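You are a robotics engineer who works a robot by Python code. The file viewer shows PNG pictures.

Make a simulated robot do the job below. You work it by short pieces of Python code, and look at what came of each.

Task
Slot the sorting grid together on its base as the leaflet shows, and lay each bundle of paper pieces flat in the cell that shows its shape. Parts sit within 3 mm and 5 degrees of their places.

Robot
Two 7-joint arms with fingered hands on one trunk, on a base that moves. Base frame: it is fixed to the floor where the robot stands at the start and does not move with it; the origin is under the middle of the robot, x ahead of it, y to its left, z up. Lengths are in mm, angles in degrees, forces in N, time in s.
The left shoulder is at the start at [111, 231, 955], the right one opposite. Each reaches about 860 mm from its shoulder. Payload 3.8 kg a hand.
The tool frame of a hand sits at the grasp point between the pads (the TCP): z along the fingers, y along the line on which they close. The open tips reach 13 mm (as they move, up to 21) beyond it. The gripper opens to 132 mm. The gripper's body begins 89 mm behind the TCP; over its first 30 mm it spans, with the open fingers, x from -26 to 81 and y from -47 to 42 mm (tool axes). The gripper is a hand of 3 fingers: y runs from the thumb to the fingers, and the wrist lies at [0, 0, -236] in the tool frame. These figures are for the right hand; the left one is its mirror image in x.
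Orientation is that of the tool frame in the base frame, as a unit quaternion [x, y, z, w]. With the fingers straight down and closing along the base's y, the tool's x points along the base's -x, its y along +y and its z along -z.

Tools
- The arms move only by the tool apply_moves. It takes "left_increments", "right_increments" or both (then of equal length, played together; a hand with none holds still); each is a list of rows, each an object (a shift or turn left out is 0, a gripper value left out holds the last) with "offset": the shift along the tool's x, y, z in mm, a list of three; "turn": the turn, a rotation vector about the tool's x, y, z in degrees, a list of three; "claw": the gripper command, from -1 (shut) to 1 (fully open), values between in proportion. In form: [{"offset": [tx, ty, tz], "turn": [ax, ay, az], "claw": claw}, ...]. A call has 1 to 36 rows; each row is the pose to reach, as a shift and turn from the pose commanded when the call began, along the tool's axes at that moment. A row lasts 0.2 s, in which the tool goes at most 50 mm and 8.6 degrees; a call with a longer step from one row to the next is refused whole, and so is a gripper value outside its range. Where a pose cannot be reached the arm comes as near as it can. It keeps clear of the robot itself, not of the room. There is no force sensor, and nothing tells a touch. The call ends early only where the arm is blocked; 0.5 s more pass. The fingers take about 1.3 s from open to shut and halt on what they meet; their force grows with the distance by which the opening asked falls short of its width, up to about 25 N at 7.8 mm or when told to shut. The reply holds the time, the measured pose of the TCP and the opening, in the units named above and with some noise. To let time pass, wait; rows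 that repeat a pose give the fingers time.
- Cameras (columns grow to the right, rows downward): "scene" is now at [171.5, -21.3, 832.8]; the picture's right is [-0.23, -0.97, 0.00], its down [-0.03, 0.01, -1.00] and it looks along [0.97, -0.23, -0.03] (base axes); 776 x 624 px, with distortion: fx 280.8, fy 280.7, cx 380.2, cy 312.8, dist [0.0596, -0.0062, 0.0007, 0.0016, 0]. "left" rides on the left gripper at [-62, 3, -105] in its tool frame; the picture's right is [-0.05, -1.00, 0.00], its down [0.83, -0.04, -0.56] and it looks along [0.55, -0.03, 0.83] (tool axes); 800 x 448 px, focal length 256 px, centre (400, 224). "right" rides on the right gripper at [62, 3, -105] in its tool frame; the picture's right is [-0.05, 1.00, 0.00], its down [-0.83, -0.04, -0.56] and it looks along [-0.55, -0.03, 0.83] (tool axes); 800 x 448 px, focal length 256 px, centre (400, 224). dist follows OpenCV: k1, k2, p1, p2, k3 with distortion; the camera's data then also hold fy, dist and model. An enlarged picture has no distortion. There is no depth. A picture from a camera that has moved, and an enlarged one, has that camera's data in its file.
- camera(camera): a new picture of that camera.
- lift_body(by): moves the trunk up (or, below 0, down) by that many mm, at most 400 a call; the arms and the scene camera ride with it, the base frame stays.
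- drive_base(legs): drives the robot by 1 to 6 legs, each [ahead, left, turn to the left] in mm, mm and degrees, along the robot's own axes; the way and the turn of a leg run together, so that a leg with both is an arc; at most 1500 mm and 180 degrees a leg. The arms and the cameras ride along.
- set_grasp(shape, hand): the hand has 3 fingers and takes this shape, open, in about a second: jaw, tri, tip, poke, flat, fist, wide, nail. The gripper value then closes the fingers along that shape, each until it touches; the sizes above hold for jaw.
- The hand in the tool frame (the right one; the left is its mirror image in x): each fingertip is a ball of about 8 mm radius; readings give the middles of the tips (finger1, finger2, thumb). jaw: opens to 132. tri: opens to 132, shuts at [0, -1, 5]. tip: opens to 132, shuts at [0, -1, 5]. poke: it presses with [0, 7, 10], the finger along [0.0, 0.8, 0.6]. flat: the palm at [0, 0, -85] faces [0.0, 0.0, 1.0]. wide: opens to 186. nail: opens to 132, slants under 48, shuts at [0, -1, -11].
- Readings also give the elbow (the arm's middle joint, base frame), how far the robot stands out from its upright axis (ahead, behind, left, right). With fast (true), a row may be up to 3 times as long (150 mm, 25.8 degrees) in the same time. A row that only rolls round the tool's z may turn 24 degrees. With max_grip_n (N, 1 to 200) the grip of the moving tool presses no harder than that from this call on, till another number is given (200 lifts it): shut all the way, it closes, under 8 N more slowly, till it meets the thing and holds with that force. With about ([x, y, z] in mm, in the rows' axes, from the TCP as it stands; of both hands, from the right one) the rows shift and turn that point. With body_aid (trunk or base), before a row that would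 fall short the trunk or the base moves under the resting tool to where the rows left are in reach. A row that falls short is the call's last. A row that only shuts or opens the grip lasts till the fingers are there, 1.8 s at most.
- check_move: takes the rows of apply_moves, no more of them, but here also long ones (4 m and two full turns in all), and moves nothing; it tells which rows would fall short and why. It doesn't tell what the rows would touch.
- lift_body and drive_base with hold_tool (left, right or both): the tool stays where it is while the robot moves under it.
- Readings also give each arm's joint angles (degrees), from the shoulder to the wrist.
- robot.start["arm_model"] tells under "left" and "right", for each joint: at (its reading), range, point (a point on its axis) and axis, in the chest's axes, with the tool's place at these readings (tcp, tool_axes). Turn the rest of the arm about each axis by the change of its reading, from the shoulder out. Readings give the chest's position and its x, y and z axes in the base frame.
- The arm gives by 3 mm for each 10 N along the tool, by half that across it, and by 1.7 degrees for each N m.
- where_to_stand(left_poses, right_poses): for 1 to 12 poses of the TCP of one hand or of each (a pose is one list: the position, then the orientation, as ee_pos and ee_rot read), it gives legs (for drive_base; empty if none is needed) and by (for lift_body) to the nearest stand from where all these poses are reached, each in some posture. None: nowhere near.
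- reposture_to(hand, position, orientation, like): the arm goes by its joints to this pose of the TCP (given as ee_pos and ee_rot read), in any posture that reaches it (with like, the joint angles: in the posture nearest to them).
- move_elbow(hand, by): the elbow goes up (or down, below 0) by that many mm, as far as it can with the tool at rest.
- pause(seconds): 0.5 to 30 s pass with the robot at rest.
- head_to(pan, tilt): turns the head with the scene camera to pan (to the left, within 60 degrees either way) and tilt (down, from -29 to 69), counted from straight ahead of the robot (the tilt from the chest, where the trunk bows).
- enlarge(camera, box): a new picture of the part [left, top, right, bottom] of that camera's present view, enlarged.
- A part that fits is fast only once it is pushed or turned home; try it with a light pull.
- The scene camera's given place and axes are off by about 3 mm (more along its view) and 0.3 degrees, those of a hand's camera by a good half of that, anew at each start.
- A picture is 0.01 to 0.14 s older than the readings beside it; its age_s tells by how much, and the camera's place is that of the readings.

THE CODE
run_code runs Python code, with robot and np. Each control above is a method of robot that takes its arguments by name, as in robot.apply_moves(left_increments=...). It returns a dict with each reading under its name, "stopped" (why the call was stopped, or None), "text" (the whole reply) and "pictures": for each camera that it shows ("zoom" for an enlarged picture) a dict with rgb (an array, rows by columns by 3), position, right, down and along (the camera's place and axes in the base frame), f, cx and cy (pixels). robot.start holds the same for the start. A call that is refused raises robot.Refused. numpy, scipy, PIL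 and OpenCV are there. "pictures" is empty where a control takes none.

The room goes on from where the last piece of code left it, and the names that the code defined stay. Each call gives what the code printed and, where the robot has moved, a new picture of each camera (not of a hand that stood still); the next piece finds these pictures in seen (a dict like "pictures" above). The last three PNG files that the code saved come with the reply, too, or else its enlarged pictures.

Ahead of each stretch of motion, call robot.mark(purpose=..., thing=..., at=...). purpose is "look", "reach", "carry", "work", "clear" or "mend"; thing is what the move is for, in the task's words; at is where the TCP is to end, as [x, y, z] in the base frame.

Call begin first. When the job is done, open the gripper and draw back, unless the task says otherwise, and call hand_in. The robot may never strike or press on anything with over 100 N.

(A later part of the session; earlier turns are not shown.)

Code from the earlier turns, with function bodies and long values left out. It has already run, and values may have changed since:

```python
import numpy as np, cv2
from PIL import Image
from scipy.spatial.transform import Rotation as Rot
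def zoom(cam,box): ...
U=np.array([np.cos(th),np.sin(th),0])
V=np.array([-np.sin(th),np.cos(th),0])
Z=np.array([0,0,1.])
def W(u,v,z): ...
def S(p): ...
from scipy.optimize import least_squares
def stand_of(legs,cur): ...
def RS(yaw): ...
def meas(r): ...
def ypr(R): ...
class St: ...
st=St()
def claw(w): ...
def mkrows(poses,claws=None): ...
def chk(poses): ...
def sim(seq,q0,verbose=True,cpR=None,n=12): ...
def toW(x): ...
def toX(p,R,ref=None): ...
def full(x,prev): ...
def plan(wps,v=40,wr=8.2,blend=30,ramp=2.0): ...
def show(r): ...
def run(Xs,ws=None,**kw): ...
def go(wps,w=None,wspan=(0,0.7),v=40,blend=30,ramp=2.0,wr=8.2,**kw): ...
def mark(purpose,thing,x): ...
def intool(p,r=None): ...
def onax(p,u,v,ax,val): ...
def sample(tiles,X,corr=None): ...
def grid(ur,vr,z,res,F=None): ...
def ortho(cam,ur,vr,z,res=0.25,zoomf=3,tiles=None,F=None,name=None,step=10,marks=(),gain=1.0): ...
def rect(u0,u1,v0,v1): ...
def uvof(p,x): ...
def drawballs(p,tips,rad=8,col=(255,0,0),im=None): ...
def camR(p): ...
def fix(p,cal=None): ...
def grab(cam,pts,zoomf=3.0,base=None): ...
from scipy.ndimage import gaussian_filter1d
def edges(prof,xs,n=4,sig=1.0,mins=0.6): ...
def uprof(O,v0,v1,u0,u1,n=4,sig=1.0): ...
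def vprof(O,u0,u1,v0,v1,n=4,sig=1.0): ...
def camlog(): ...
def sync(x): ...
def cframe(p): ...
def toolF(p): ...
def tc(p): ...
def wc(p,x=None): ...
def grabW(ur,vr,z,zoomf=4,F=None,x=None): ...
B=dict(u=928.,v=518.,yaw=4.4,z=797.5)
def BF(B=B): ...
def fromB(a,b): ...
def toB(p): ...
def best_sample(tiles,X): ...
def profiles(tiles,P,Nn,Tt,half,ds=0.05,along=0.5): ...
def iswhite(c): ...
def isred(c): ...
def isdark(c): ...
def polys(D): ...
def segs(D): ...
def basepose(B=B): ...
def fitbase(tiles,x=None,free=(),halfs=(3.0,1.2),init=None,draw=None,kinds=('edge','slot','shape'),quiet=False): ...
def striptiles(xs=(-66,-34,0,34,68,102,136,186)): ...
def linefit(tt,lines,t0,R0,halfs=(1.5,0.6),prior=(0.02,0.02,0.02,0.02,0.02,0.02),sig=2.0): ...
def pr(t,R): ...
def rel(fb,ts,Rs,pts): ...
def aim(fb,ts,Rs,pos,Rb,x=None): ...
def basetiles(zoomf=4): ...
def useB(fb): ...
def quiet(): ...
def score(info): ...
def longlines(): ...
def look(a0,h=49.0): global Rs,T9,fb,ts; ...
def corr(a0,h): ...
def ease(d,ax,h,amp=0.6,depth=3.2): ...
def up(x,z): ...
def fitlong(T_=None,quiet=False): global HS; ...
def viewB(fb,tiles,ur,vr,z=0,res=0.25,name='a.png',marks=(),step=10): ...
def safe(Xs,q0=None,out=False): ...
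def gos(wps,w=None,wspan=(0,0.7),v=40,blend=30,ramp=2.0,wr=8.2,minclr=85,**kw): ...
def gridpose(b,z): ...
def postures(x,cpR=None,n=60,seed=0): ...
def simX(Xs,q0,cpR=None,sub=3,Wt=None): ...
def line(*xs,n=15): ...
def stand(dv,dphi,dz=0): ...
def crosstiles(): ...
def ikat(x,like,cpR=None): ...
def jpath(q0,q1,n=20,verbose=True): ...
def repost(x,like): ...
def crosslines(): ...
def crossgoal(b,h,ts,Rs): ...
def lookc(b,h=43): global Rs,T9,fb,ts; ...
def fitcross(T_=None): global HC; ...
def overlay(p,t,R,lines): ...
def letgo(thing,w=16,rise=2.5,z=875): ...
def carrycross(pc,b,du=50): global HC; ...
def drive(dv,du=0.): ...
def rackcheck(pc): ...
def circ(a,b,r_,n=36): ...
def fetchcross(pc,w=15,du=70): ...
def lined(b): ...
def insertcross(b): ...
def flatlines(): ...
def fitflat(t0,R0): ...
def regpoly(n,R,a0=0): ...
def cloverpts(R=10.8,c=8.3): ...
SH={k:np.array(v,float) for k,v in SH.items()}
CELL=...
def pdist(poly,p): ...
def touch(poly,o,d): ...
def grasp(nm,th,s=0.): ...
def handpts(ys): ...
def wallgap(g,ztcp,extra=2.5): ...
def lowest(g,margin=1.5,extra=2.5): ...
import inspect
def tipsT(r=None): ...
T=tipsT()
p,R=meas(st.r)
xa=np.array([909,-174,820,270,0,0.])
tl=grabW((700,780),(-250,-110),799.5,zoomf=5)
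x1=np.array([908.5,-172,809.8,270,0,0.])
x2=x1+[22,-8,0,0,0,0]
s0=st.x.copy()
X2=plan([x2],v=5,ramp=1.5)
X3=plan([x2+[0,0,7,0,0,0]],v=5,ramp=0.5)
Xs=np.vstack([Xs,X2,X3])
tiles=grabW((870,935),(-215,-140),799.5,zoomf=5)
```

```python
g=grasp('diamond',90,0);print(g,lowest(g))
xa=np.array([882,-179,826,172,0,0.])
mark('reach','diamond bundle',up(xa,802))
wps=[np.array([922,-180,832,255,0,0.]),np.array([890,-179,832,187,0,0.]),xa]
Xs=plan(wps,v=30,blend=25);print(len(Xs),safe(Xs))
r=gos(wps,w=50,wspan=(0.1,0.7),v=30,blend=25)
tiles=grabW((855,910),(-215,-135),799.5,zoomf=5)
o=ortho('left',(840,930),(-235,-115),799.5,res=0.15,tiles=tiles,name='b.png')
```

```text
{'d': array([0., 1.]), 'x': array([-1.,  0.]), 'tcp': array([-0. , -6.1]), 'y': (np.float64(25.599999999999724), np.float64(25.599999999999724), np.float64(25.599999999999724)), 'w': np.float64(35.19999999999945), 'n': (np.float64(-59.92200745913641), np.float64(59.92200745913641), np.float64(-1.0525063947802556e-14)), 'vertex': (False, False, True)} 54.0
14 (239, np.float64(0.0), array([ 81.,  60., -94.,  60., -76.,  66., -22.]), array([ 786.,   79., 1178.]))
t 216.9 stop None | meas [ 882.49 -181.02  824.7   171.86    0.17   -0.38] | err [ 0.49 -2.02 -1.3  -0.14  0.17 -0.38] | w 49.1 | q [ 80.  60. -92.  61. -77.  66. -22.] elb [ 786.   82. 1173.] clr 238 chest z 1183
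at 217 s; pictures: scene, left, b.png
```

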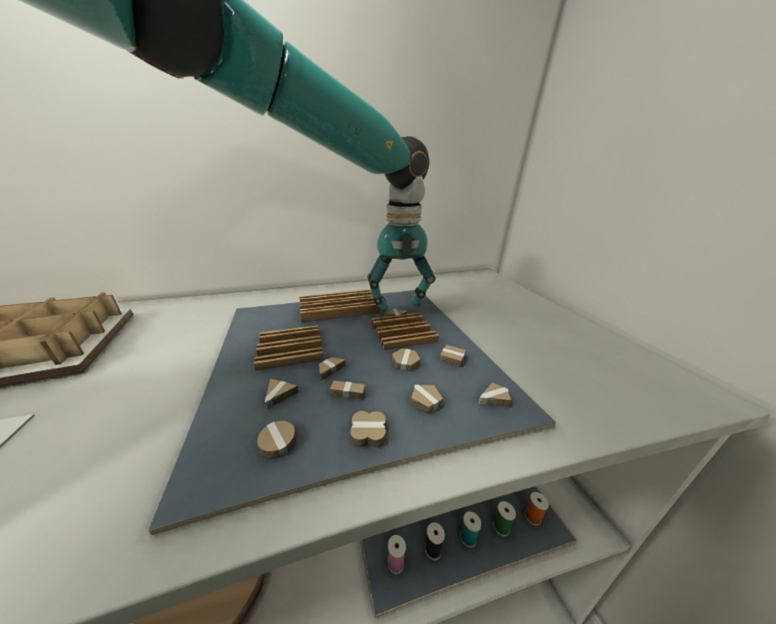

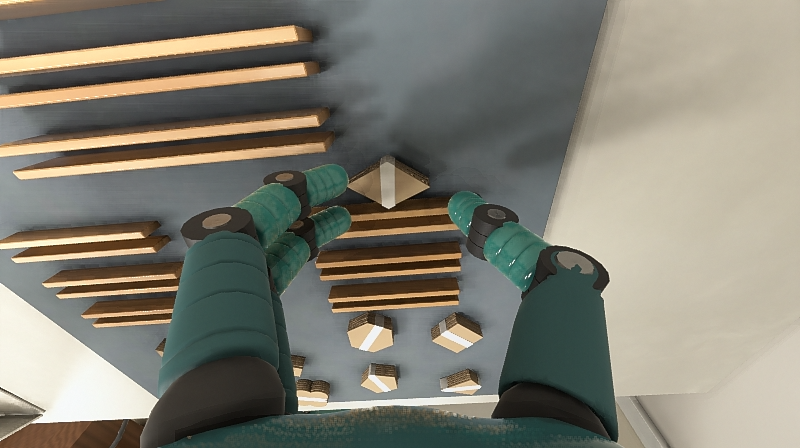

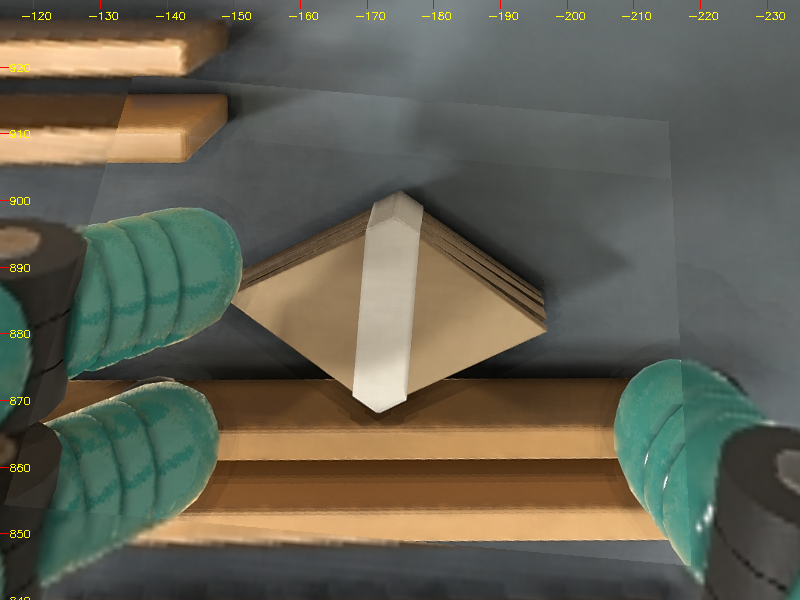

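```python
from scipy.optimize import nnls
ZM=787.5
BOX=[((861.8,866.8),(-218.5,-117),14.),((850.5,855.6),(-218.5,-117),14.),((908.6,913.4),(-145.8,15),21.7),((921,926),(-145.8,15),21.7)]
def handW(x,w):
    P=handpts(np.array([w/2+7.3,w/2+7.3,w/2+8.6]));p,R=toW(x);Q=p+P[:,:3]@R.T
    return np.c_[Q@U,Q@V,Q[:,2]],P[:,3]
def boxclr(x,w,boxes=BOX):
    Q,r_=handW(x,w);out=[]
    for (u0,u1),(v0,v1),h in boxes:
        d=np.sqrt(np.maximum(np.maximum(u0-Q[:,0],Q[:,0]-u1),0)**2+np.maximum(np.maximum(v0-Q[:,1],Q[:,1]-v1),0)**2+np.maximum(Q[:,2]-ZM-h,0)**2)-r_
        out.append(d.min())
    return np.round(out,1)
def R2(a):c,s=np.cos(a),np.sin(a);return np.array([[c,-s],[s,c]])
def pdist2(poly,p):
    A=poly;Bv=np.roll(poly,-1,0);d=Bv-A;t=np.clip(((p-A)*d).sum(1)/(d*d).sum(1),0,1);C=A+d*t[:,None];D=np.linalg.norm(C-p,axis=1);k=D.argmin();return D[k],C[k]
def pushsim(q,paths,mu,mur=0.6,c=10.3):
    q=np.array(q,float);Mi=np.array([1,1,1/c**2])
    for k in range(len(paths)-1):
        poly=q[:2]+SH['diamond']@R2(q[2]).T;G=[];h=[]
        for f0,f1 in zip(paths[k],paths[k+1]):
            D,C=pdist2(poly,f0)
            if D<9:
                n=(C-f0)/D;t=np.array([-n[1],n[0]]);rr=C-q[:2]
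                for sg in(1,-1):
                    e=n+sg*mu*t;G.append([e[0],e[1],rr[0]*e[1]-rr[1]*e[0]]);h.append(e@(f1-f0)-(D-8))
        for C in poly:
            if C[0]<867.8 and C[1]>-218.5:
                rr=C-q[:2]
                for sg in(1,-1):
                    e=np.array([1,sg*mur]);G.append([e[0],e[1],rr[0]*e[1]-rr[1]*e[0]]);h.append(-(C[0]-866.8))
        if G:
            G=np.array(G);h=np.array(h);Gs=G*np.sqrt(Mi)
            E=np.vstack([Gs.T,h]);f=np.r_[0,0,0,1.];u_,_=nnls(E,f);rs=E@u_-f
            if abs(rs[3])<1e-6:return None
            q+=-rs[:3]/rs[3]*np.sqrt(Mi)
    return q
def tips2(x,w):
    d=np.array([np.cos(np.radians(x[3]-90)),np.sin(np.radians(x[3]-90))]);e=np.array([np.cos(np.radians(x[3])),np.sin(np.radians(x[3]))])
    return [x[:2]+d*(w/2+7.3)+e*12,x[:2]+d*(w/2+7.3)-e*12,x[:2]-d*(w/2+8.6)]
def fromtip(p,yaw,w,z=802.5):
    x=np.array([0,0,z,yaw,0,0.]);x[:2]=np.array(p)-tips2(x,w)[0];return x
q0d=[882.8,-173.2,np.radians(-5)];poly0=np.array(q0d[:2])+SH['diamond']@R2(q0d[2]).T
for yaw in(195,205,215,225,235):
    for un in(877.5,879,880.5):
        vv=-150
        while pdist2(poly0,np.array([un,vv]))[0]<10:vv+=0.25
        x=fromtip((un,vv),yaw,50);print(yaw,un,vv,boxclr(x,50),[round(pdist2(poly0,t)[0]-8,1) for t in tips2(x,50)])
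```

```text
195 877.5 -142.5 [ 1.7 11.9 -0.1 12.3] [np.float64(2.0), np.float64(12.5), np.float64(16.2)]
195 879 -141.0 [ 3.1 13.2 -1.6 10.8] [np.float64(2.2), np.float64(14.6), np.float64(16.6)]
195 880.5 -140.25 [ 4.6 14.5 -3.1  9.3] [np.float64(2.1), np.float64(16.2), np.float64(17.4)]
205 877.5 -142.5 [ 0.9 10.3  1.3 13.7] [np.float64(2.0), np.float64(14.2), np.float64(21.1)]
205 879 -141.0 [ 2.3 11.4 -0.2 12.2] [np.float64(2.2), np.float64(16.3), np.float64(21.5)]
205 880.5 -140.25 [ 3.8 12.5 -1.7 10.7] [np.float64(2.1), np.float64(17.9), np.float64(22.3)]
215 877.5 -142.5 [ 0.2  8.9  3.4 15.8] [np.float64(2.0), np.float64(15.9), np.float64(24.3)]
215 879 -141.0 [ 1.5  9.9  1.9 14.3] [np.float64(2.2), np.float64(18.0), np.float64(25.0)]
215 880.5 -140.25 [ 2.9 11.   0.4 12.8] [np.float64(2.1), np.float64(19.4), np.float64(26.0)]
225 877.5 -142.5 [-0.5  8.   6.1 18.5] [np.float64(2.0), np.float64(17.6), np.float64(28.5)]
225 879 -141.0 [ 0.7  8.9  4.6 17. ] [np.float64(2.2), np.float64(19.6), np.float64(29.7)]
225 880.5 -140.25 [ 2.1  9.8  3.1 15.5] [np.float64(2.1), np.float64(20.9), np.float64(31.1)]
235 877.5 -142.5 [-1.1  7.4  9.3 19.6] [np.float64(2.0), np.float64(19.2), np.float64(33.9)]
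235 879 -141.0 [ 0.1  8.2  7.8 19. ] [np.float64(2.2), np.float64(21.0), np.float64(35.6)]
235 880.5 -140.25 [ 1.4  9.1  6.3 18.7] [np.float64(2.1), np.float64(22.2), np.float64(37.1)]
at 217 s; pictures: none, as the robot has not moved
```

```python
def bundle_pose_x(nm,q,th,s,z=802.):
    g=grasp_c(nm,th,s);p=np.array(q[:2])+R2(q[2])@g['tcp'];return np.r_[p,z,np.degrees(q[2])+th+90,0,0],g
_gc={}
def grasp_c(nm,th,s):
    if (nm,th,s) not in _gc:_gc[nm,th,s]=grasp(nm,th,s)
    return _gc[nm,th,s]
def bestface(q):
    out=[]
    for th,s in((30,3),(210,3),(-30,-3),(150,-3)):
        x,g=bundle_pose_x('diamond',q,th,s);x[3]=(x[3]-90)%360+90
        out.append((float(boxclr(x,g['w']+9).min()),round(x[3])))
    return sorted([o for o in out if 130<o[1]<340],reverse=True)[:1]
def hpath(wps,w=50):
    X=[fromtip(p,y,w) for p,y in wps];out=[]
    for a,b in zip(X[:-1],X[1:]):
        n=int(max(np.linalg.norm((b-a)[:2]),abs(b[3]-a[3])*0.5)/0.2)+1;out+=list(np.linspace(a,b,n,endpoint=False))
    return out+[X[-1]]
cands={'A':[((881.5,-140),228),((905,-172),228)],
 'B':[((881.5,-140),228),((882,-155),228),((900,-185),228)],
 'C':[((881.5,-140),228),((882,-185),228)],
 'D':[((881.5,-140),228),((881,-160),228),((895,-195),228)],
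 'E':[((881.5,-140),228),((880,-160),215),((892,-190),210)],
 'F':[((881.5,-140),228),((881,-200),228)],
 'G':[((881.5,-140),228),((879,-165),205),((879,-200),190)]}
for k,wps in cands.items():
    X=hpath(wps);print(k,'clr',np.min([boxclr(x,50) for x in X[::5]],0))
    for mu in(0.3,0.6,1.0,1.5):
        row=[]
        for du in(-1,1):
            q=pushsim(q0d,[np.array(tips2(x,50))+[du,0] for x in X],mu)
            row.append(None if q is None else (np.r_[q[:2],np.degrees(q[2])].round().tolist(),bestface(q)))
        print('   ',mu,row)
```

```text
A clr [ 2.7 10.3 -8.  -3.1]
    0.3 [([890.0, -189.0, -73.0], [(1.2, 167)]), ([888.0, -191.0, -63.0], [(0.9, 177)])]
    0.6 [([888.0, -191.0, -62.0], [(0.9, 178)]), ([888.0, -192.0, -61.0], [(0.7, 179)])]
    1.0 [([887.0, -193.0, -58.0], [(1.6, 182)]), ([887.0, -193.0, -58.0], [(1.3, 182)])]
    1.5 [([887.0, -193.0, -57.0], [(1.7, 183)]), ([887.0, -193.0, -58.0], [(1.6, 182)])]
B clr [ 2.7 10.3 -3.4  7.2]
    0.3 [([891.0, -203.0, -83.0], [(10.9, 157)]), ([891.0, -202.0, -85.0], [(9.9, 155)])]
    0.6 [([890.0, -203.0, -74.0], [(12.1, 166)]), ([888.0, -205.0, -60.0], [(3.8, 180)])]
    1.0 [([885.0, -206.0, -54.0], [(-1.8, 186)]), ([889.0, -209.0, -68.0], [(8.9, 172)])]
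    1.5 [([884.0, -207.0, -53.0], [(-3.2, 187)]), ([884.0, -207.0, -53.0], [(-3.2, 187)])]
C clr [ 2.7 10.3  2.8 15.2]
    0.3 [([890.0, -203.0, -28.0], [(-7.5, 212)]), ([885.0, -205.0, -43.0], [(-6.1, 197)])]
    0.6 [([883.0, -206.0, -34.0], [(-7.4, 266)]), ([880.0, -207.0, -43.0], [(-8.0, 257)])]
    1.0 [([878.0, -209.0, -34.0], [(-5.9, 206)]), ([881.0, -216.0, -12.0], [(-8.0, 288)])]
    1.5 [([881.0, -215.0, -12.0], [(-8.0, 288)]), ([881.0, -216.0, -11.0], [(-8.0, 289)])]
D clr [ 2.3  9.9  1.4 12.9]
    0.3 [([891.0, -215.0, -70.0], [(11.4, 170)]), ([890.0, -214.0, -78.0], [(13.9, 162)])]
    0.6 [([887.0, -214.0, -76.0], [(10.0, 164)]), ([893.0, -220.0, -94.0], [(19.6, 146)])]
    1.0 [([877.0, -212.0, -72.0], [(-2.1, 168)]), ([876.0, -212.0, -69.0], [(-3.8, 171)])]
    1.5 [([876.0, -212.0, -70.0], [(-3.7, 170)]), ([876.0, -212.0, -69.0], [(-3.9, 171)])]
E clr [ 2.3 10.2  0.4 11.9]
    0.3 [([892.0, -210.0, -54.0], [(5.0, 186)]), ([889.0, -210.0, -69.0], [(9.1, 171)])]
    0.6 [([887.0, -210.0, -65.0], [(5.0, 175)]), ([878.0, -211.0, -58.0], [(-6.7, 182)])]
    1.0 [([877.0, -211.0, -55.0], [(-7.2, 245)]), ([877.0, -212.0, -52.0], [(-8.0, 248)])]
    1.5 [([877.0, -212.0, -53.0], [(-8.0, 247)]), ([877.0, -212.0, -52.0], [(-8.0, 248)])]
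F clr [ 2.3  9.9  3.  15.4]
    0.3 [([895.0, -213.0, -10.0], [(-6.3, 230)]), ([888.0, -219.0, -35.0], [(-6.8, 205)])]
    0.6 [([884.0, -221.0, -30.0], [(-7.4, 270)]), ([877.0, -221.0, -54.0], [(-8.0, 246)])]
    1.0 [([876.0, -221.0, -49.0], [(-8.0, 251)]), ([879.0, -231.0, -13.0], [(2.9, 287)])]
    1.5 [([879.0, -230.0, -12.0], [(2.3, 288)]), ([879.0, -231.0, -13.0], [(2.9, 287)])]
G clr [ 2.  10.1  0.8 13.1]
    0.3 [([882.0, -220.0, -48.0], [(-7.6, 192)]), ([884.0, -220.0, -48.0], [(-5.7, 192)])]
    0.6 [([882.0, -220.0, -35.0], [(-8.0, 265)]), ([880.0, -231.0, -7.0], [(6.0, 293)])]
    1.0 [([880.0, -224.0, -24.0], [(-7.6, 216)]), ([880.0, -231.0, -7.0], [(6.0, 293)])]
    1.5 [([880.0, -230.0, -7.0], [(4.7, 293)]), ([880.0, -231.0, -7.0], [(6.1, 293)])]
at 217 s; pictures: none, as the robot has not moved
```

```python
import time
def hpath(wps,w=50,ds=0.4):
    X=[fromtip(p,y,w) for p,y in wps];out=[]
    for a,b in zip(X[:-1],X[1:]):
        n=int(max(np.linalg.norm((b-a)[:2]),abs(b[3]-a[3])*0.5)/ds)+1;out+=list(np.linspace(a,b,n,endpoint=False))
    return out+[X[-1]]
def ev(z_,show=False):
    wps=[((z_[0],-139.5),z_[1]),((z_[2],z_[3]),z_[4]),((z_[5],z_[6]),z_[7])]
    X=hpath(wps);c=np.min([boxclr(x,50) for x in X[::6]+[X[-1]]])
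    if c<2.2 and not show:return -20+c
    Tp=np.array([tips2(x,50) for x in X]);sc=[]
    for mu,du in((0.4,-1),(0.4,1),(0.8,-1),(0.8,1),(1.3,-1),(1.3,1)):
        q=pushsim(q0d,Tp+[du,0],mu)
        if q is None:return -15
        b=bestface(q);sc.append(b[0][0] if b else -10)
        if show:print(mu,du,np.r_[q[:2],np.degrees(q[2])].round(),b,'hand clr',c)
    return min(sc)-0.03*np.hypot(z_[5]-z_[0],z_[6]+140)
rg=np.random.default_rng(0);best=[];t0=time.time()
while time.time()-t0<45:
    if len(best)<60 or rg.random()<0.3:z_=np.array([rg.uniform(881,884),rg.uniform(230,260),rg.uniform(885,898),rg.uniform(-170,-152),rg.uniform(240,280),rg.uniform(890,912),rg.uniform(-200,-175),rg.uniform(230,290)])
    else:z_=sorted(best,key=lambda b:-b[0])[rg.integers(4)][1]+rg.normal(0,1,8)*[0.5,3,1.5,2,4,2,3,5]
    best.append((ev(z_),z_))
best.sort(key=lambda b:-b[0]);print(len(best))
for s_,z_ in best[:3]:print(round(s_,1),z_.round(1));ev(z_,True)
```

```text
190
17.1 [ 882.8  262.3  885.7 -161.1  251.4  898.2 -199.4  277.5]
0.4 -1 [ 891. -220.  -93.] [(19.3, 147)] hand clr 2.3
0.4 1 [ 891. -218.  -88.] [(18.9, 152)] hand clr 2.3
0.8 -1 [ 892. -219.  -85.] [(19.3, 155)] hand clr 2.3
0.8 1 [ 894. -220.  -93.] [(20.9, 147)] hand clr 2.3
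1.3 -1 [ 920. -269. -229.] [(31.0, 191)] hand clr 2.3
1.3 1 [ 912. -267. -216.] [(27.8, 264)] hand clr 2.3
17.0 [ 882.7  255.7  886.  -163.1  246.6  898.4 -199.7  279.7]
0.4 -1 [ 891. -220.  -93.] [(19.5, 147)] hand clr 2.3
0.4 1 [ 891. -218.  -89.] [(18.9, 151)] hand clr 2.3
0.8 -1 [ 894. -221.  -90.] [(23.1, 150)] hand clr 2.3
0.8 1 [ 894. -220.  -92.] [(21.1, 148)] hand clr 2.3
1.3 -1 [ 925. -282. -262.] [(66.1, 338)] hand clr 2.3
1.3 1 [ 912. -278. -241.] [(33.5, 179)] hand clr 2.3
17.0 [ 882.9  255.1  885.9 -161.2  249.7  899.1 -201.5  283.6]
0.4 -1 [ 891. -221.  -92.] [(20.6, 148)] hand clr 2.5
0.4 1 [ 891. -219.  -92.] [(18.9, 148)] hand clr 2.5
0.8 -1 [ 895. -223.  -93.] [(23.6, 147)] hand clr 2.5
0.8 1 [ 895. -223. -100.] [(20.9, 140)] hand clr 2.5
1.3 -1 [ 924. -288. -274.] [(74.5, 326)] hand clr 2.5
1.3 1 [ 909. -281. -247.] [(35.6, 173)] hand clr 2.5
at 217 s; pictures: none, as the robot has not moved
```

```python
BOX[:]=[((861.8,866.8),(-218.5,-117),14.),((770,855.6),(-218.5,-117),14.),((908.6,992),(-145.8,15),21.7)]
def ev2(wps,w=54):
    X=hpath(wps,w,0.25);print('clr',np.min([boxclr(x,w) for x in X[::6]+[X[-1]]],0),X[0].round(1),X[-1].round(1))
    Tp=np.array([tips2(x,w) for x in X])
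    for mu in(0.4,0.7,0.95):
        row=[]
        for du in(-1,1):
            q=pushsim(q0d,Tp+[du,0],mu,mur=0.7);row.append(None if q is None else (np.r_[q[:2],np.degrees(q[2])].round().tolist(),bestface(q)))
        print('   ',mu,row)
ev2([((882.3,-139.5),238),((884,-160),238),((885.5,-174),238),((900,-198),238)])
ev2([((882.5,-139.5),240),((886,-160),247),((889,-175),247),((902,-196),247)])
ev2([((882.5,-139.5),240),((887,-157),252),((893,-174),258),((903,-190),255)])
ev2([((882.5,-139.5),240),((887,-157),252),((893,-174),258),((908,-192),240)])
ev2([((882.5,-139.5),240),((886,-160),247),((889,-175),247),((908,-198),235)])
```

```text
clr [ 2.9 10.3  3.2] [ 917.7 -147.5  802.5  238.     0.     0. ] [ 935.4 -206.   802.5  238.     0.     0. ]
    0.4 [([891.0, -216.0, -86.0], [(18.3, 154)]), ([891.0, -215.0, -83.0], [(16.7, 157)])]
    0.7 [([892.0, -220.0, -95.0], [(19.5, 145)]), ([891.0, -215.0, -89.0], [(16.6, 151)])]
    0.95 [([896.0, -220.0, -98.0], [(20.0, 142)]), ([896.0, -223.0, -105.0], [(20.1, 135)])]
clr [ 3.  10.3  3.4] [ 918.2 -146.3  802.5  240.     0.     0. ] [ 938.3 -198.4  802.5  247.     0.     0. ]
    0.4 [([891.0, -213.0, -88.0], [(15.4, 152)]), ([891.0, -213.0, -83.0], [(16.7, 157)])]
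    0.7 [([890.0, -213.0, -80.0], [(15.4, 160)]), ([890.0, -213.0, -79.0], [(14.9, 161)])]
    0.95 [([888.0, -213.0, -76.0], [(10.8, 164)]), ([891.0, -212.0, -85.0], [(15.9, 155)])]
clr [ 3.  10.3  3.4] [ 918.2 -146.3  802.5  240.     0.     0. ] [ 939.2 -187.3  802.5  255.     0.     0. ]
    0.4 [([891.0, -207.0, -88.0], [(10.8, 152)]), ([890.0, -207.0, -76.0], [(13.5, 164)])]
    0.7 [([890.0, -208.0, -72.0], [(11.0, 168)]), ([889.0, -208.0, -66.0], [(7.8, 174)])]
    0.95 [([889.0, -209.0, -67.0], [(7.9, 173)]), ([885.0, -213.0, -52.0], [(-2.5, 188)])]
clr [ 3.  10.3  2.7] [ 918.2 -146.3  802.5  240.     0.     0. ] [ 943.7 -198.8  802.5  240.     0.     0. ]
    0.4 [([891.0, -206.0, -89.0], [(10.2, 151)]), ([890.0, -207.0, -79.0], [(14.4, 161)])]
    0.7 [([890.0, -208.0, -79.0], [(14.7, 161)]), ([890.0, -208.0, -72.0], [(10.8, 168)])]
    0.95 [([890.0, -209.0, -73.0], [(11.7, 167)]), ([886.0, -210.0, -65.0], [(3.9, 175)])]
clr [ 3.  10.3  3.4] [ 918.2 -146.3  802.5  240.     0.     0. ] [ 943.  -207.8  802.5  235.     0.     0. ]
    0.4 [([891.0, -212.0, -90.0], [(13.8, 150)]), ([891.0, -212.0, -84.0], [(15.8, 156)])]
    0.7 [([891.0, -212.0, -86.0], [(15.6, 154)]), ([891.0, -212.0, -85.0], [(15.7, 155)])]
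    0.95 [([891.0, -215.0, -82.0], [(17.3, 158)]), ([891.0, -211.0, -90.0], [(13.0, 150)])]
at 217 s; pictures: none, as the robot has not moved
```

```python
w_=50
P=[fromtip(p,y,w_,802.7) for p,y in [((882.5,-139.5),239),((886,-160),245),((889,-175),245),((907,-197),234)]]
print(np.min([boxclr(x,w_) for x in line(*P)],0))
wps=[up(P[0],829),P[0]]
Xs=plan(wps,v=[30,10],blend=[8,0]);print(len(Xs),safe(Xs),np.min([boxclr(x,w_) for x in Xs],0))
s0=st.x.copy();st.x=P[0].copy();X2=plan(P[1:],v=7,blend=6,ramp=1.5);st.x=s0
print(len(X2),safe(np.vstack([Xs,X2])),chk([toW(x) for x in np.vstack([Xs,X2])]).split('\n')[0])
assert 'every row' in chk([toW(x) for x in np.vstack([Xs,X2])]) and np.min([boxclr(x,w_) for x in Xs])>2
mark('reach','diamond bundle',P[0]);r=run(Xs)
mark('work','diamond bundle',P[-1]);r=run(np.vstack([X2]))
tiles=grabW((860,925),(-245,-175),799.5,zoomf=4)
o=ortho('left',(840,950),(-265,-145),799.5,res=0.15,tiles=tiles,name='b.png')
```

```text
[ 3.2 10.5  2.7]
13 (228, np.float64(0.0), array([ 77.,  62., -96.,  56., -72.,  63.,  37.]), array([ 790.,   93., 1168.])) [ 3.  10.3  5.7]
11 (228, np.float64(10.8), array([ 77.,  34., -91.,   2., -66.,  75.,   7.]), array([ 703.,  -20., 1104.])) left hand would fall short: row 23, 24 (row 23: the arm is stretched; short by 6.0 mm and 2.0 degrees; the last pose is in reach with the trunk moved by -100.0 mm; with body_aid the robot looks for a place from which the rows are in reach)
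Traceback (most recent call last):
  File "code120", line 8, in <module>
    assert 'every row' in chk([toW(x) for x in np.vstack([Xs,X2])]) and np.min([boxclr(x,w_) for x in Xs])>2
           ^^^^^^^^^^^^^^^^^^^^^^^^^^^^^^^^^^^^^^^^^^^^^^^^^^^^^^^^^^^^^^^^^^^^^^^^^^^^^^^^^^^^^^^^^^^^^^^^^
AssertionError
at 217 s; pictures: scene
```

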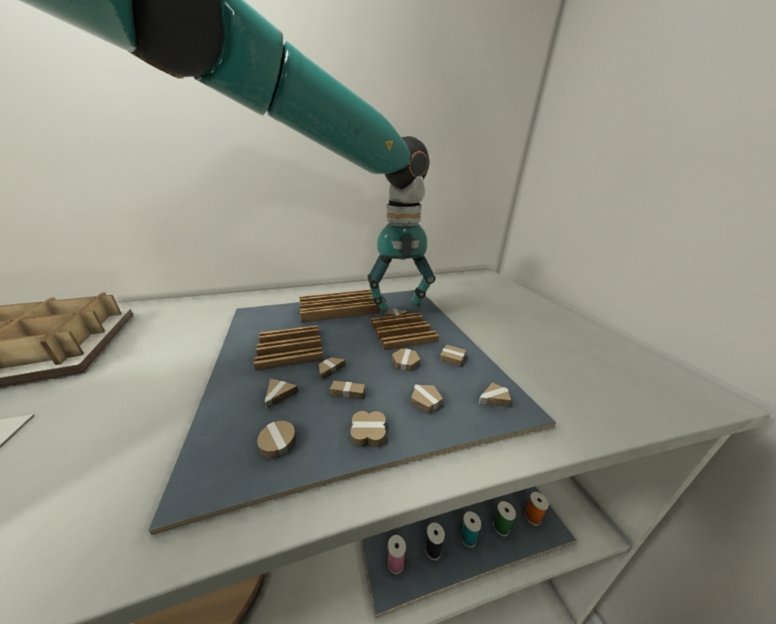

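```python
def fromtip3(p,yaw,rx,w,zc=797.5):
    x=np.array([0,0,0,yaw,rx,0.]);_,R=toW(x);off=S(R@np.array([12,w/2+7.3,5.2]));x[:3]=np.r_[p,zc]-off;return x
P=[fromtip3(p,y,rx,w_) for p,y,rx in [((882.5,-139.5),239,0),((886.3,-160),245,1.5),((889.5,-175),245,4),((907,-197),234,9)]]
print(np.round(P,1),np.min([boxclr(x,w_) for x in line(*P)],0))
wps=[up(P[0],829),P[0]]
Xs=plan(wps,v=[30,10],blend=[8,0]);print(len(Xs),safe(Xs),np.min([boxclr(x,w_) for x in Xs],0))
s0=st.x.copy();st.x=P[0].copy();X2=plan(P[1:],v=7,blend=6,ramp=1.5);st.x=s0
print(len(X2),safe(np.vstack([Xs,X2])),np.min([boxclr(x,w_) for x in X2],0),chk([toW(x) for x in np.vstack([Xs,X2])]).split('\n')[0])
assert 'every row' in chk([toW(x) for x in np.vstack([Xs,X2])]) and np.min([boxclr(x,w_) for x in np.vstack([Xs,X2])])>2
mark('reach','diamond bundle',P[0]);r=run(Xs)
mark('work','diamond bundle',P[-1]);r=run(np.vstack([X2]))
tiles=grabW((860,925),(-245,-175),799.5,zoomf=4)
o=ortho('left',(840,950),(-265,-145),799.5,res=0.15,tiles=tiles,name='b.png')
```

```text
[[ 916.4 -145.8  802.7  239.     0.     0. ]
 [ 920.5 -162.7  803.5  245.     1.5    0. ]
 [ 923.4 -177.6  804.9  245.     4.     0. ]
 [ 939.2 -205.6  807.7  234.     9.     0. ]] [ 3.2 10.4  2.3]
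13 (228, np.float64(0.0), array([ 77.,  62., -96.,  56., -72.,  63.,  37.]), array([ 790.,   93., 1168.])) [ 3.  10.3  5.7]
11 (228, np.float64(0.0), array([ 79.,  54., -96.,  46., -76.,  58.,  33.]), array([ 773.,   56., 1156.])) [ 3.3 10.6  2.4] every row is in reach
t 219.9 stop None | meas [ 916.16 -146.33  802.5   238.93    0.26   -0.01] | err [-0.2  -0.48 -0.2  -0.07  0.26 -0.01] | w 49.0 | q [ 78.  62. -97.  56. -72.  62.  37.] elb [ 792.   95. 1168.] clr 229 chest z 1183
t 222.6 stop None | meas [ 937.55 -206.61  807.    233.78    9.09   -0.33] | err [-1.65 -1.05 -0.69 -0.22  0.09 -0.33] | w 50.1 | q [ 79.  54. -96.  46. -76.  58.  32.] elb [ 770.   52. 1155.] clr 245 chest z 1183
at 223 s; pictures: scene, left, b.png
```

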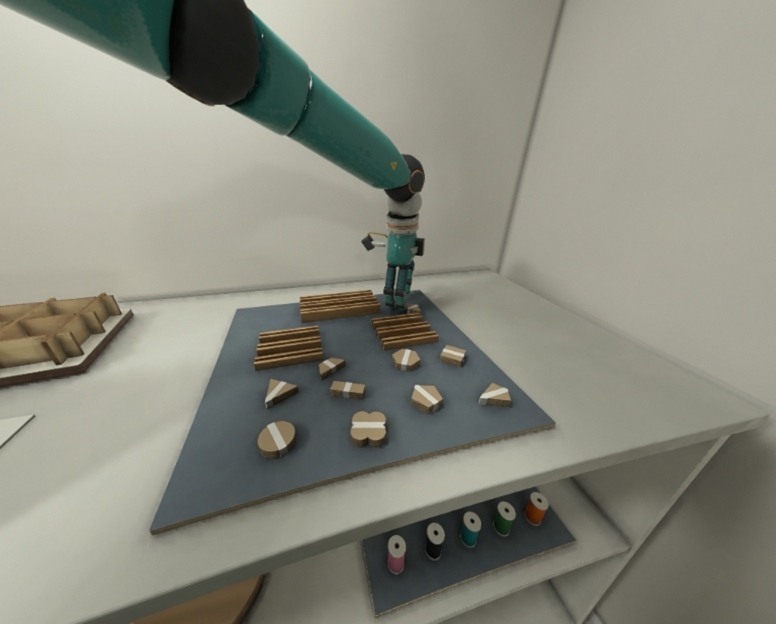

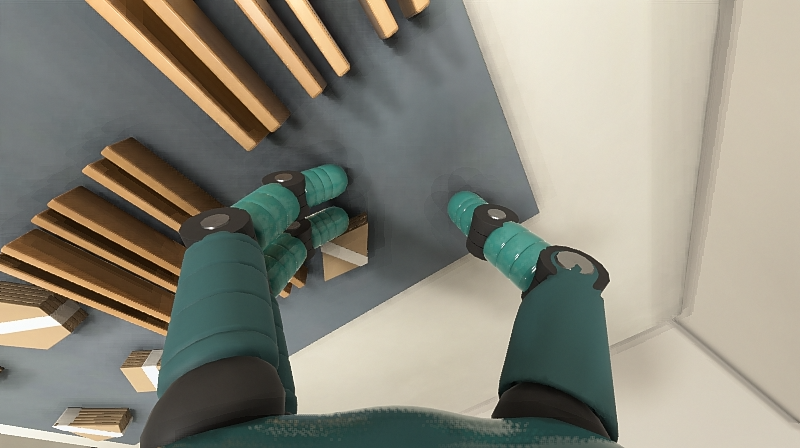

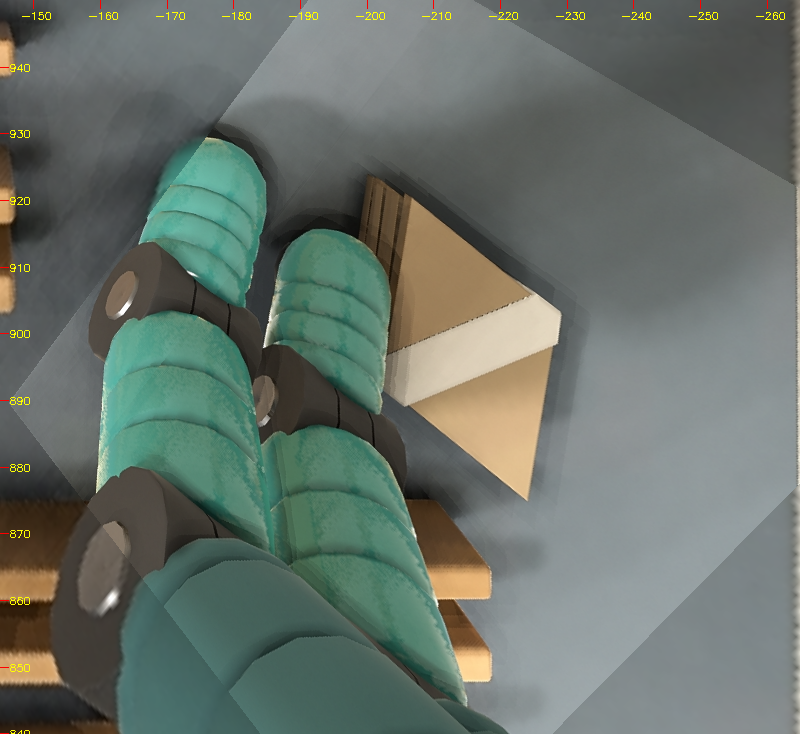

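```python
def bpts(nm,step=1.5):
    poly=SH[nm];P=[];T_=[];N_=[]
    A=poly;Bv=np.roll(poly,-1,0);sg=np.sign((A[:,0]*Bv[:,1]-A[:,1]*Bv[:,0]).sum())
    for a,b in zip(A,Bv):
        l=np.linalg.norm(b-a);t=(b-a)/l;n=sg*np.array([t[1],-t[0]])
        for s in(np.arange(2.5,l-2.49,step) if l>8 else [l/2]):
            p=a+t*s
            if abs(p[1])>5.5:P.append(p);T_.append(t);N_.append(n)
    k=len(P);lo,hi=poly[np.abs(poly[:,1])<30][:,0].min(),poly[:,0].max()
    for a in np.arange(lo+6,hi-6,step):
        for sg_ in(1,-1):
            p=np.array([a,4.*sg_])
            if cv2.pointPolygonTest(poly.astype(np.float32),(float(a),6.*sg_),True)>1.5:P.append(p);T_.append([1,0]);N_.append([0,sg_])
    z=np.zeros((len(P),1));return np.c_[P,z],np.c_[T_,z],np.c_[N_,z],np.arange(len(P))>=k
def istan(c):return c[0]>95 and c[0]>c[1]*1.07 and c[1]>c[2]*1.08 and c[2]>0.45*c[0]
def isgreen(c):return c[1]>c[0]+14
def fitbundle(nm,tt,t0,R0,halfs=(4,1.5,0.7),wz=0.5,wt=0.5,q=False):
    Pm,Tm,Nm,band=bpts(nm);cam=tt[0]['position'];ti,Ri=t0.copy(),R0.copy()
    for half in halfs:
        P=t0+Pm@R0.T;Nn=Nm@R0.T;I,ok,s=profiles(tt,P,Nn,Tm@R0.T,half+1.3);J=[];rays=[]
        for j in np.where(ok)[0]:
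            G=gaussian_filter1d(I[j],2.5,axis=0,order=1);g=-G[:,2] if band[j] else np.sqrt((G**2).sum(-1)/3)
            ks=[k for k in range(26,len(s)-26) if g[k]>=g[k-1] and g[k]>g[k+1] and g[k]>0.7]
            for k in ks:
                ci,co=I[j][k-22:k-10].mean(0),I[j][k+10:k+22].mean(0)
                if isgreen(ci) or isgreen(co):continue
                if band[j]:good=istan(co) and ci[2]>co[2]*1.2 and ci[2]>0.75*ci[0]
                else:good=istan(ci) and np.abs(ci-co).max()>22 and co.max()>25
                if not good:continue
                d=0.5*(g[k-1]-g[k+1])/(g[k-1]-2*g[k]+g[k+1]);rays.append(P[j]+Nn[j]*(s[k]+d*0.05)-cam);J.append(j);break
        rays=np.array(rays);J=np.array(J)
        def res(z_,out=False):
            R=Ri@Rot.from_rotvec(np.radians([z_[3],z_[4],0])).as_matrix()@Rot.from_rotvec(np.radians([0,0,z_[5]])).as_matrix();t=ti+Ri@z_[:3]
            if out:return t,R
            o=R.T@(cam-t);d=rays@R;X=o+d*(-o[2]/d[:,2:3])
            return np.r_[((X-Pm[J])*Nm[J]).sum(1)-band[J]*z_[6],z_[2]*wz,z_[3:5]*wt,z_[6]*0.5]
        so=least_squares(res,np.zeros(7) if half==halfs[0] else so.x,loss='soft_l1' if half>2 else 'cauchy',f_scale=0.3 if half>1 else 0.15);t0,R0=res(so.x,True)
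    e=so.fun[:-4]
    if not q:print(nm,'fit n',len(e),'of',len(Pm),'mad %.2f'%np.median(np.abs(e)),'mean edge %.2f'%np.median(e[~band[J]]),'change',so.x.round(2))
    return t0,R0
def Rb_(ang):
    a=np.radians(ang);A=np.cos(a)*U+np.sin(a)*V;return np.stack([A,np.cross(Z,A),Z],1)
def findb(nm,q,z=799.5,zoomf=5,name='b.png',**kw):
    """q=(u,v,angle) in the room -> measured, in the commanded frame"""
    tl=grabW((q[0]-30,q[0]+30),(q[1]-30,q[1]+30),z,zoomf=zoomf);tt=[tc(t) for t in tl];tp,tR=toW(st.x)
    t,R=fitbundle(nm,tt,tR.T@(W(q[0],q[1],z)-tp),tR.T@Rb_(q[2]),**kw)
    p=S(tp+tR@t);Rw=tR@R;ang=np.degrees(np.arctan2(Rw[:,0]@V,Rw[:,0]@U));ang+=360*round((q[2]-ang)/360)
    print(nm,'at',p.round(2),'angle %.2f'%ang)
    ortho('left',(p[0]-40,p[0]+40),(p[1]-50,p[1]+50),p[2],res=0.15,tiles=tl,name=name,marks=[p[:2]+SH[nm]@R2(np.radians(ang)).T])
    return np.r_[p[:2],ang],p[2]
qd,zd=findb('diamond',(897.7,-215.3,-69),wz=0.1)
for th,s in((30,3),(210,3),(-30,-3),(150,-3),(150,-4.5)):
    x,g=bundle_pose_x('diamond',np.r_[qd[:2],np.radians(qd[2])],th,s);print(th,s,x.round(1),g['w'],np.round(g['n']),boxclr(x,g['w']+9),lowest(g))
```

```text
diamond fit n 73 of 74 mad 0.05 mean edge 0.00 change [-0.9   1.69  2.55  0.8   1.02  0.28  0.01]
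diamond at [ 898.96 -213.85  802.05] angle -68.71
30 3 [ 901.  -211.7  802.    51.3    0.     0. ] 23.849999999999284 [-15.   0.   0.] [ 4.5 13.2 46.7] 52.5
210 3 [ 896.9 -216.1  802.   231.3    0.     0. ] 23.849999999999284 [-15.   0.   0.] [-6.7  2.3 40.7] 52.5
-30 -3 [ 896.  -213.6  802.    -8.7    0.     0. ] 23.849999999999284 [-0. 15. -0.] [13.6 22.  24.5] 52.5
150 -3 [ 902.  -214.1  802.   171.3    0.     0. ] 23.849999999999284 [-0. 15. -0.] [18.9 30.1 22.2] 52.5
150 -4.5 [ 903.5 -214.2  802.   171.3    0.     0. ] 23.99999999999929 [-0.  4. -0.] [20.4 31.6 21.9] 53.5
at 223 s; pictures: b.png
```

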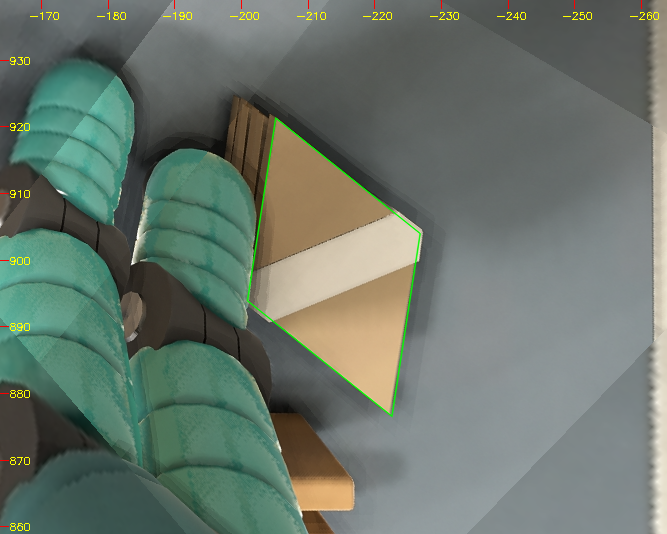

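```python
def bclr(x,w,nm,q,h=12.):
    Q,r_=handW(x,w);poly=np.array(q[:2])+SH[nm]@R2(np.radians(q[2])).T;m=Q[:,2]<ZM+h+14;best=99
    pf=poly.astype(np.float32)
    for p,rr in zip(Q[m],r_[m]):
        d=max(-cv2.pointPolygonTest(pf,(float(p[0]),float(p[1])),True),0);best=min(best,np.hypot(d,max(p[2]-ZM-h,0))-rr)
    return round(best,1)
qd=np.array([898.2,-214.7,-68.7])
xg,g=bundle_pose_x('diamond',np.r_[qd[:2],np.radians(qd[2])],150,-3.5,802.5)
m1=fromtip3((905,-191.5),226,7.5,50);m2=fromtip3((897,-187.5),195,3,44)
Xs=plan([m1,m2,xg],v=15,blend=15);t=np.arange(1,len(Xs)+1)/len(Xs);ws=50+(33-50)*np.clip((t-0.35)/0.6,0,1)
for x,w in zip(Xs,ws):print(x.round(1),round(w,1),bclr(x,w,'diamond',qd),boxclr(x,w).min())
print(safe(Xs),chk([toW(x) for x in Xs]).split('\n')[0])
```

```text
[ 938.4 -205.3  807.5  232.1    8.6    0. ] 50.0 0.0 10.5
[ 935.8 -205.   806.9  226.2    7.6    0. ] 50.0 3.5 7.6
[ 931.  -206.5  806.2  218.4    6.4    0. ] 50.0 5.6 6.4
[ 926.  -208.5  805.6  210.5    5.3    0. ] 48.6 6.7 7.1
[ 921.  -210.5  804.9  202.7    4.1    0. ] 45.8 6.7 9.3
[ 916.  -212.3  804.2  194.9    3.     0. ] 42.9 6.3 12.4
[ 911.2 -213.3  803.6  187.     2.     0. ] 40.1 6.2 15.7
[ 906.5 -214.1  803.1  179.2    1.     0. ] 37.2 5.7 19.7
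[ 902.9 -214.8  802.6  173.3    0.2    0. ] 34.4 4.7 19.0
[ 901.7 -215.   802.5  171.3    0.     0. ] 33.0 4.0 18.6
(244, np.float64(0.0), array([ 78.,  46., -91.,  33., -73.,  69., -36.]), array([ 746.,   22., 1135.])) every row is in reach
at 223 s; pictures: scene
```

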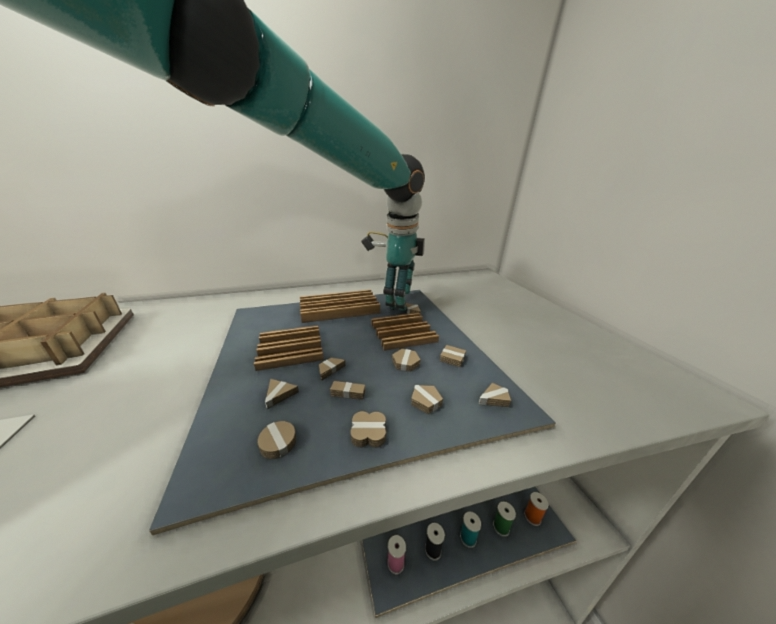

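```python
mark('reach','diamond bundle',xg)
r=run(Xs,list(ws))
qd2,zd=findb('diamond',qd,wz=0.1)
print(tipsT())
xg2,g=bundle_pose_x('diamond',np.r_[qd2[:2],np.radians(qd2[2])],150,-3.5,802.5);print(xg2-st.x)
```

```text
t 225.1 stop None | meas [ 900.1  -217.06  803.1   171.28    0.      0.  ] | err [-1.59 -2.08  0.6  -0.02  0.    0.  ] | w 33.9 | q [ 78.  46. -90.  34. -74.  70. -36.] elb [ 748.   24. 1137.] clr 257 chest z 1183
diamond fit n 74 of 74 mad 0.04 mean edge 0.00 change [ 0.55  0.64  1.13  1.75  1.69 -0.88  0.05]
diamond at [ 898.99 -214.98  800.63] angle -69.56
[[-12.3  23.9   5.4]
 [ 12.   25.1   5. ]
 [  0.1 -24.8   3.5]]
[ 0.79 -0.34  0.   -0.86  0.    0.  ]
at 225 s; pictures: scene, left, b.png
```

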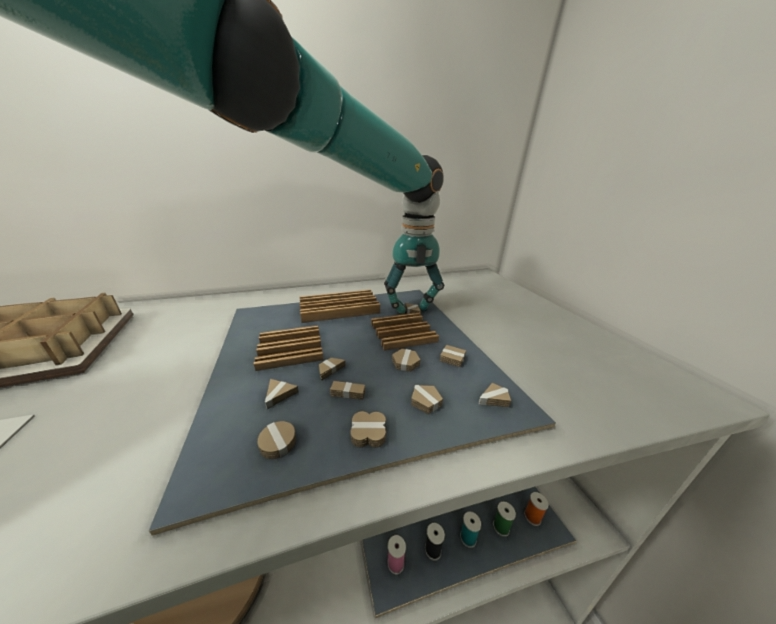

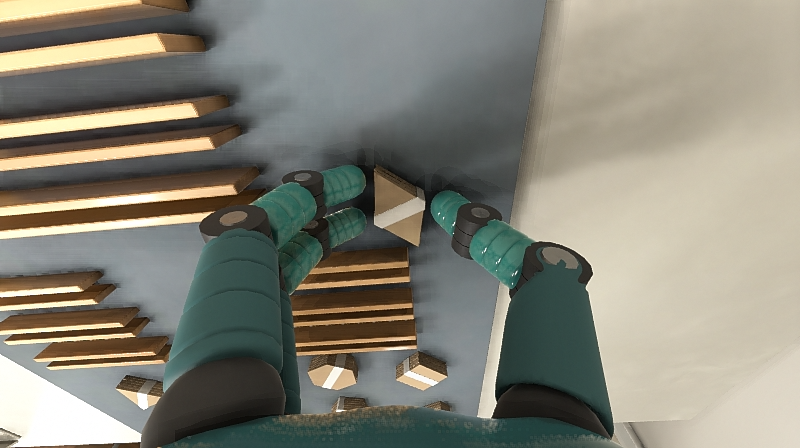

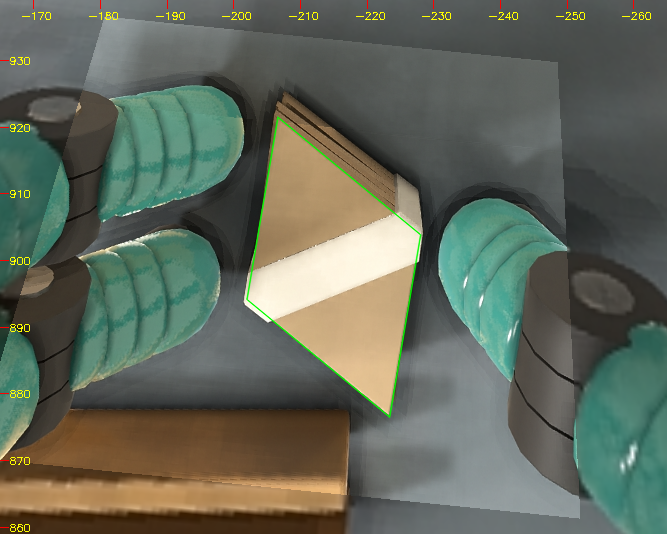

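```python
src=inspect.getsource(fitbundle)
src=src.replace("return np.r_[((X-Pm[J])*Nm[J]).sum(1)-band[J]*z_[6],","e_=((X-Pm[J])*Nm[J]).sum(1)-band[J]*z_[6];fs=1.0 if half>2 else 0.3 if half>1 else 0.15\n            return np.r_[np.sign(e_)*fs*np.sqrt(np.log1p((e_/fs)**2)),").replace(",loss='soft_l1' if half>2 else 'cauchy',f_scale=0.3 if half>1 else 0.15","")
exec(src)
qd2,zd=findb('diamond',qd,wz=0.3,wt=1)
def cellpose(nm,th,s,z,flip=0):
    a,b=CELL[nm];return bundle_pose_x(nm,np.r_[fromB(a,b),np.radians(B['yaw']+flip)],th,s,z)[0]
def carryplan(xt,bulge=50,zc=885,v=45):
    x0=st.x;mid=(x0+xt)/2;mid[2]=zc+5;mid[0]+=bulge
    d=(mid-x0)[:2];d/=np.linalg.norm(d);e=(xt-mid)[:2];e/=np.linalg.norm(e)
    return [up(x0,x0[2]+32),np.r_[x0[:2]+d*70,zc-15,x0[3]+(mid[3]-x0[3])*0.2,0,0],mid,np.r_[xt[:2]-e*45,zc,xt[3]+(mid[3]-xt[3])*0.1,0,0],xt],dict(v=[14,30,v,v,22],blend=[15,30,90,25,0])
xt=cellpose('diamond',150,-3.5,868);wps,kw=carryplan(xt,bulge=-20)
Xs=plan(wps,**kw);print(xt,len(Xs),safe(Xs),chk([toW(x) for x in Xs]).split('\n')[0])
assert safe(Xs)[0]>85 and 'every row' in chk([toW(x) for x in Xs])
mark('reach','diamond bundle',st.x)
r=run([st.x.copy()],[0],max_grip_n=5);print(tipsT())
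if 19<r['left_grip_width']<28:
    mark('carry','diamond bundle',xt);r=run(Xs);print(tipsT())
```

```text
diamond fit n 74 of 74 mad 0.06 mean edge 0.03 change [ 0.33  0.31  0.41  0.03  0.06 -0.59  0.02]
diamond at [ 898.6  -214.9   799.91] angle -69.29
[975.25 388.85 868.   244.5    0.     0.  ] 20 (197, np.float64(0.0), array([  68.,  119., -125.,   75.,  -38.,   47.,  -23.]), array([ 741.,  382., 1290.])) every row is in reach
t 226.2 stop None | meas [ 900.18 -216.94  802.7   171.28   -0.02   -0.11] | err [-1.52 -1.96  0.2  -0.02 -0.02 -0.11] | w 22.5 | q [ 78.  46. -90.  34. -74.  70. -36.] elb [ 746.   18. 1135.] clr 258 chest z 1183
[[-12.4  18.9   5.2]
 [ 11.9  17.5   4.7]
 [ -0.3 -18.9   4.6]]
t 230.6 stop None | meas [975.48 387.88 868.   244.52   0.1    0.05] | err [ 0.23 -0.97  0.    0.02  0.1   0.05] | w 0.0 | q [  69.  119. -126.   75.  -38.   47.  -23.] elb [ 738.  380. 1290.] clr 196 chest z 1181
[[-12.1   4.3   3.9]
 [ 11.6   4.6   5.2]
 [  0.5  -5.7   2.7]]
at 231 s; pictures: scene, left, b.png
```

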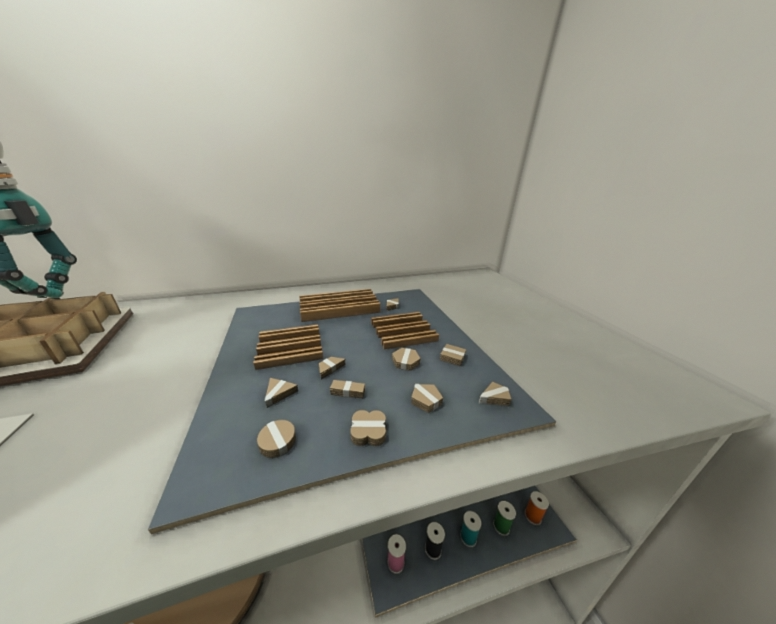

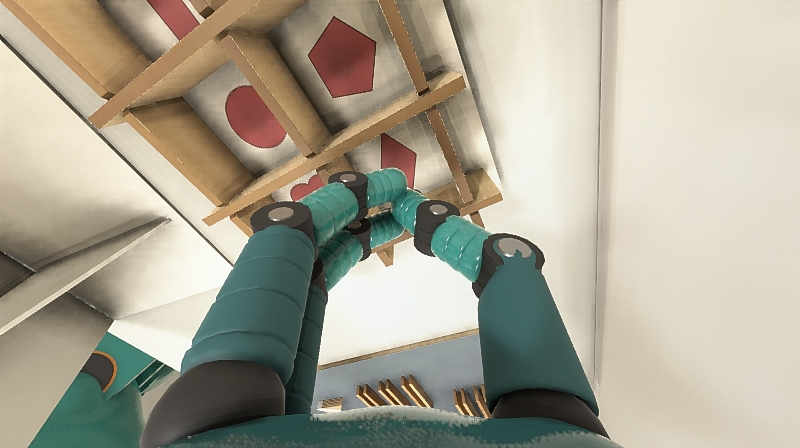

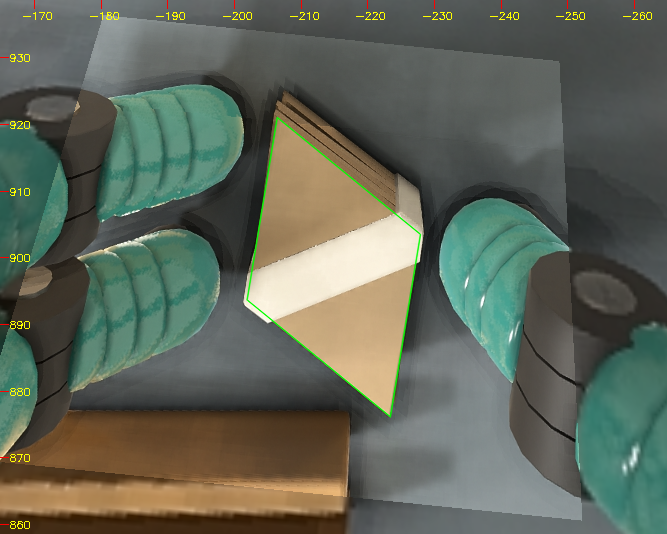

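```python
z1=zoom('scene',[355,275,440,343]);Image.fromarray(z1['rgb']).save('a.png')
sc=robot.camera(camera='scene')['pictures']['scene']
o=ortho('scene',(850,990),(-270,-120),799.5,res=0.25,zoomf=6,name='b.png')
o=ortho('right',(850,990),(-270,-120),799.5,res=0.25,zoomf=6,name='c.png')
```

```text
at 231 s; pictures: a.png, b.png, c.png
```

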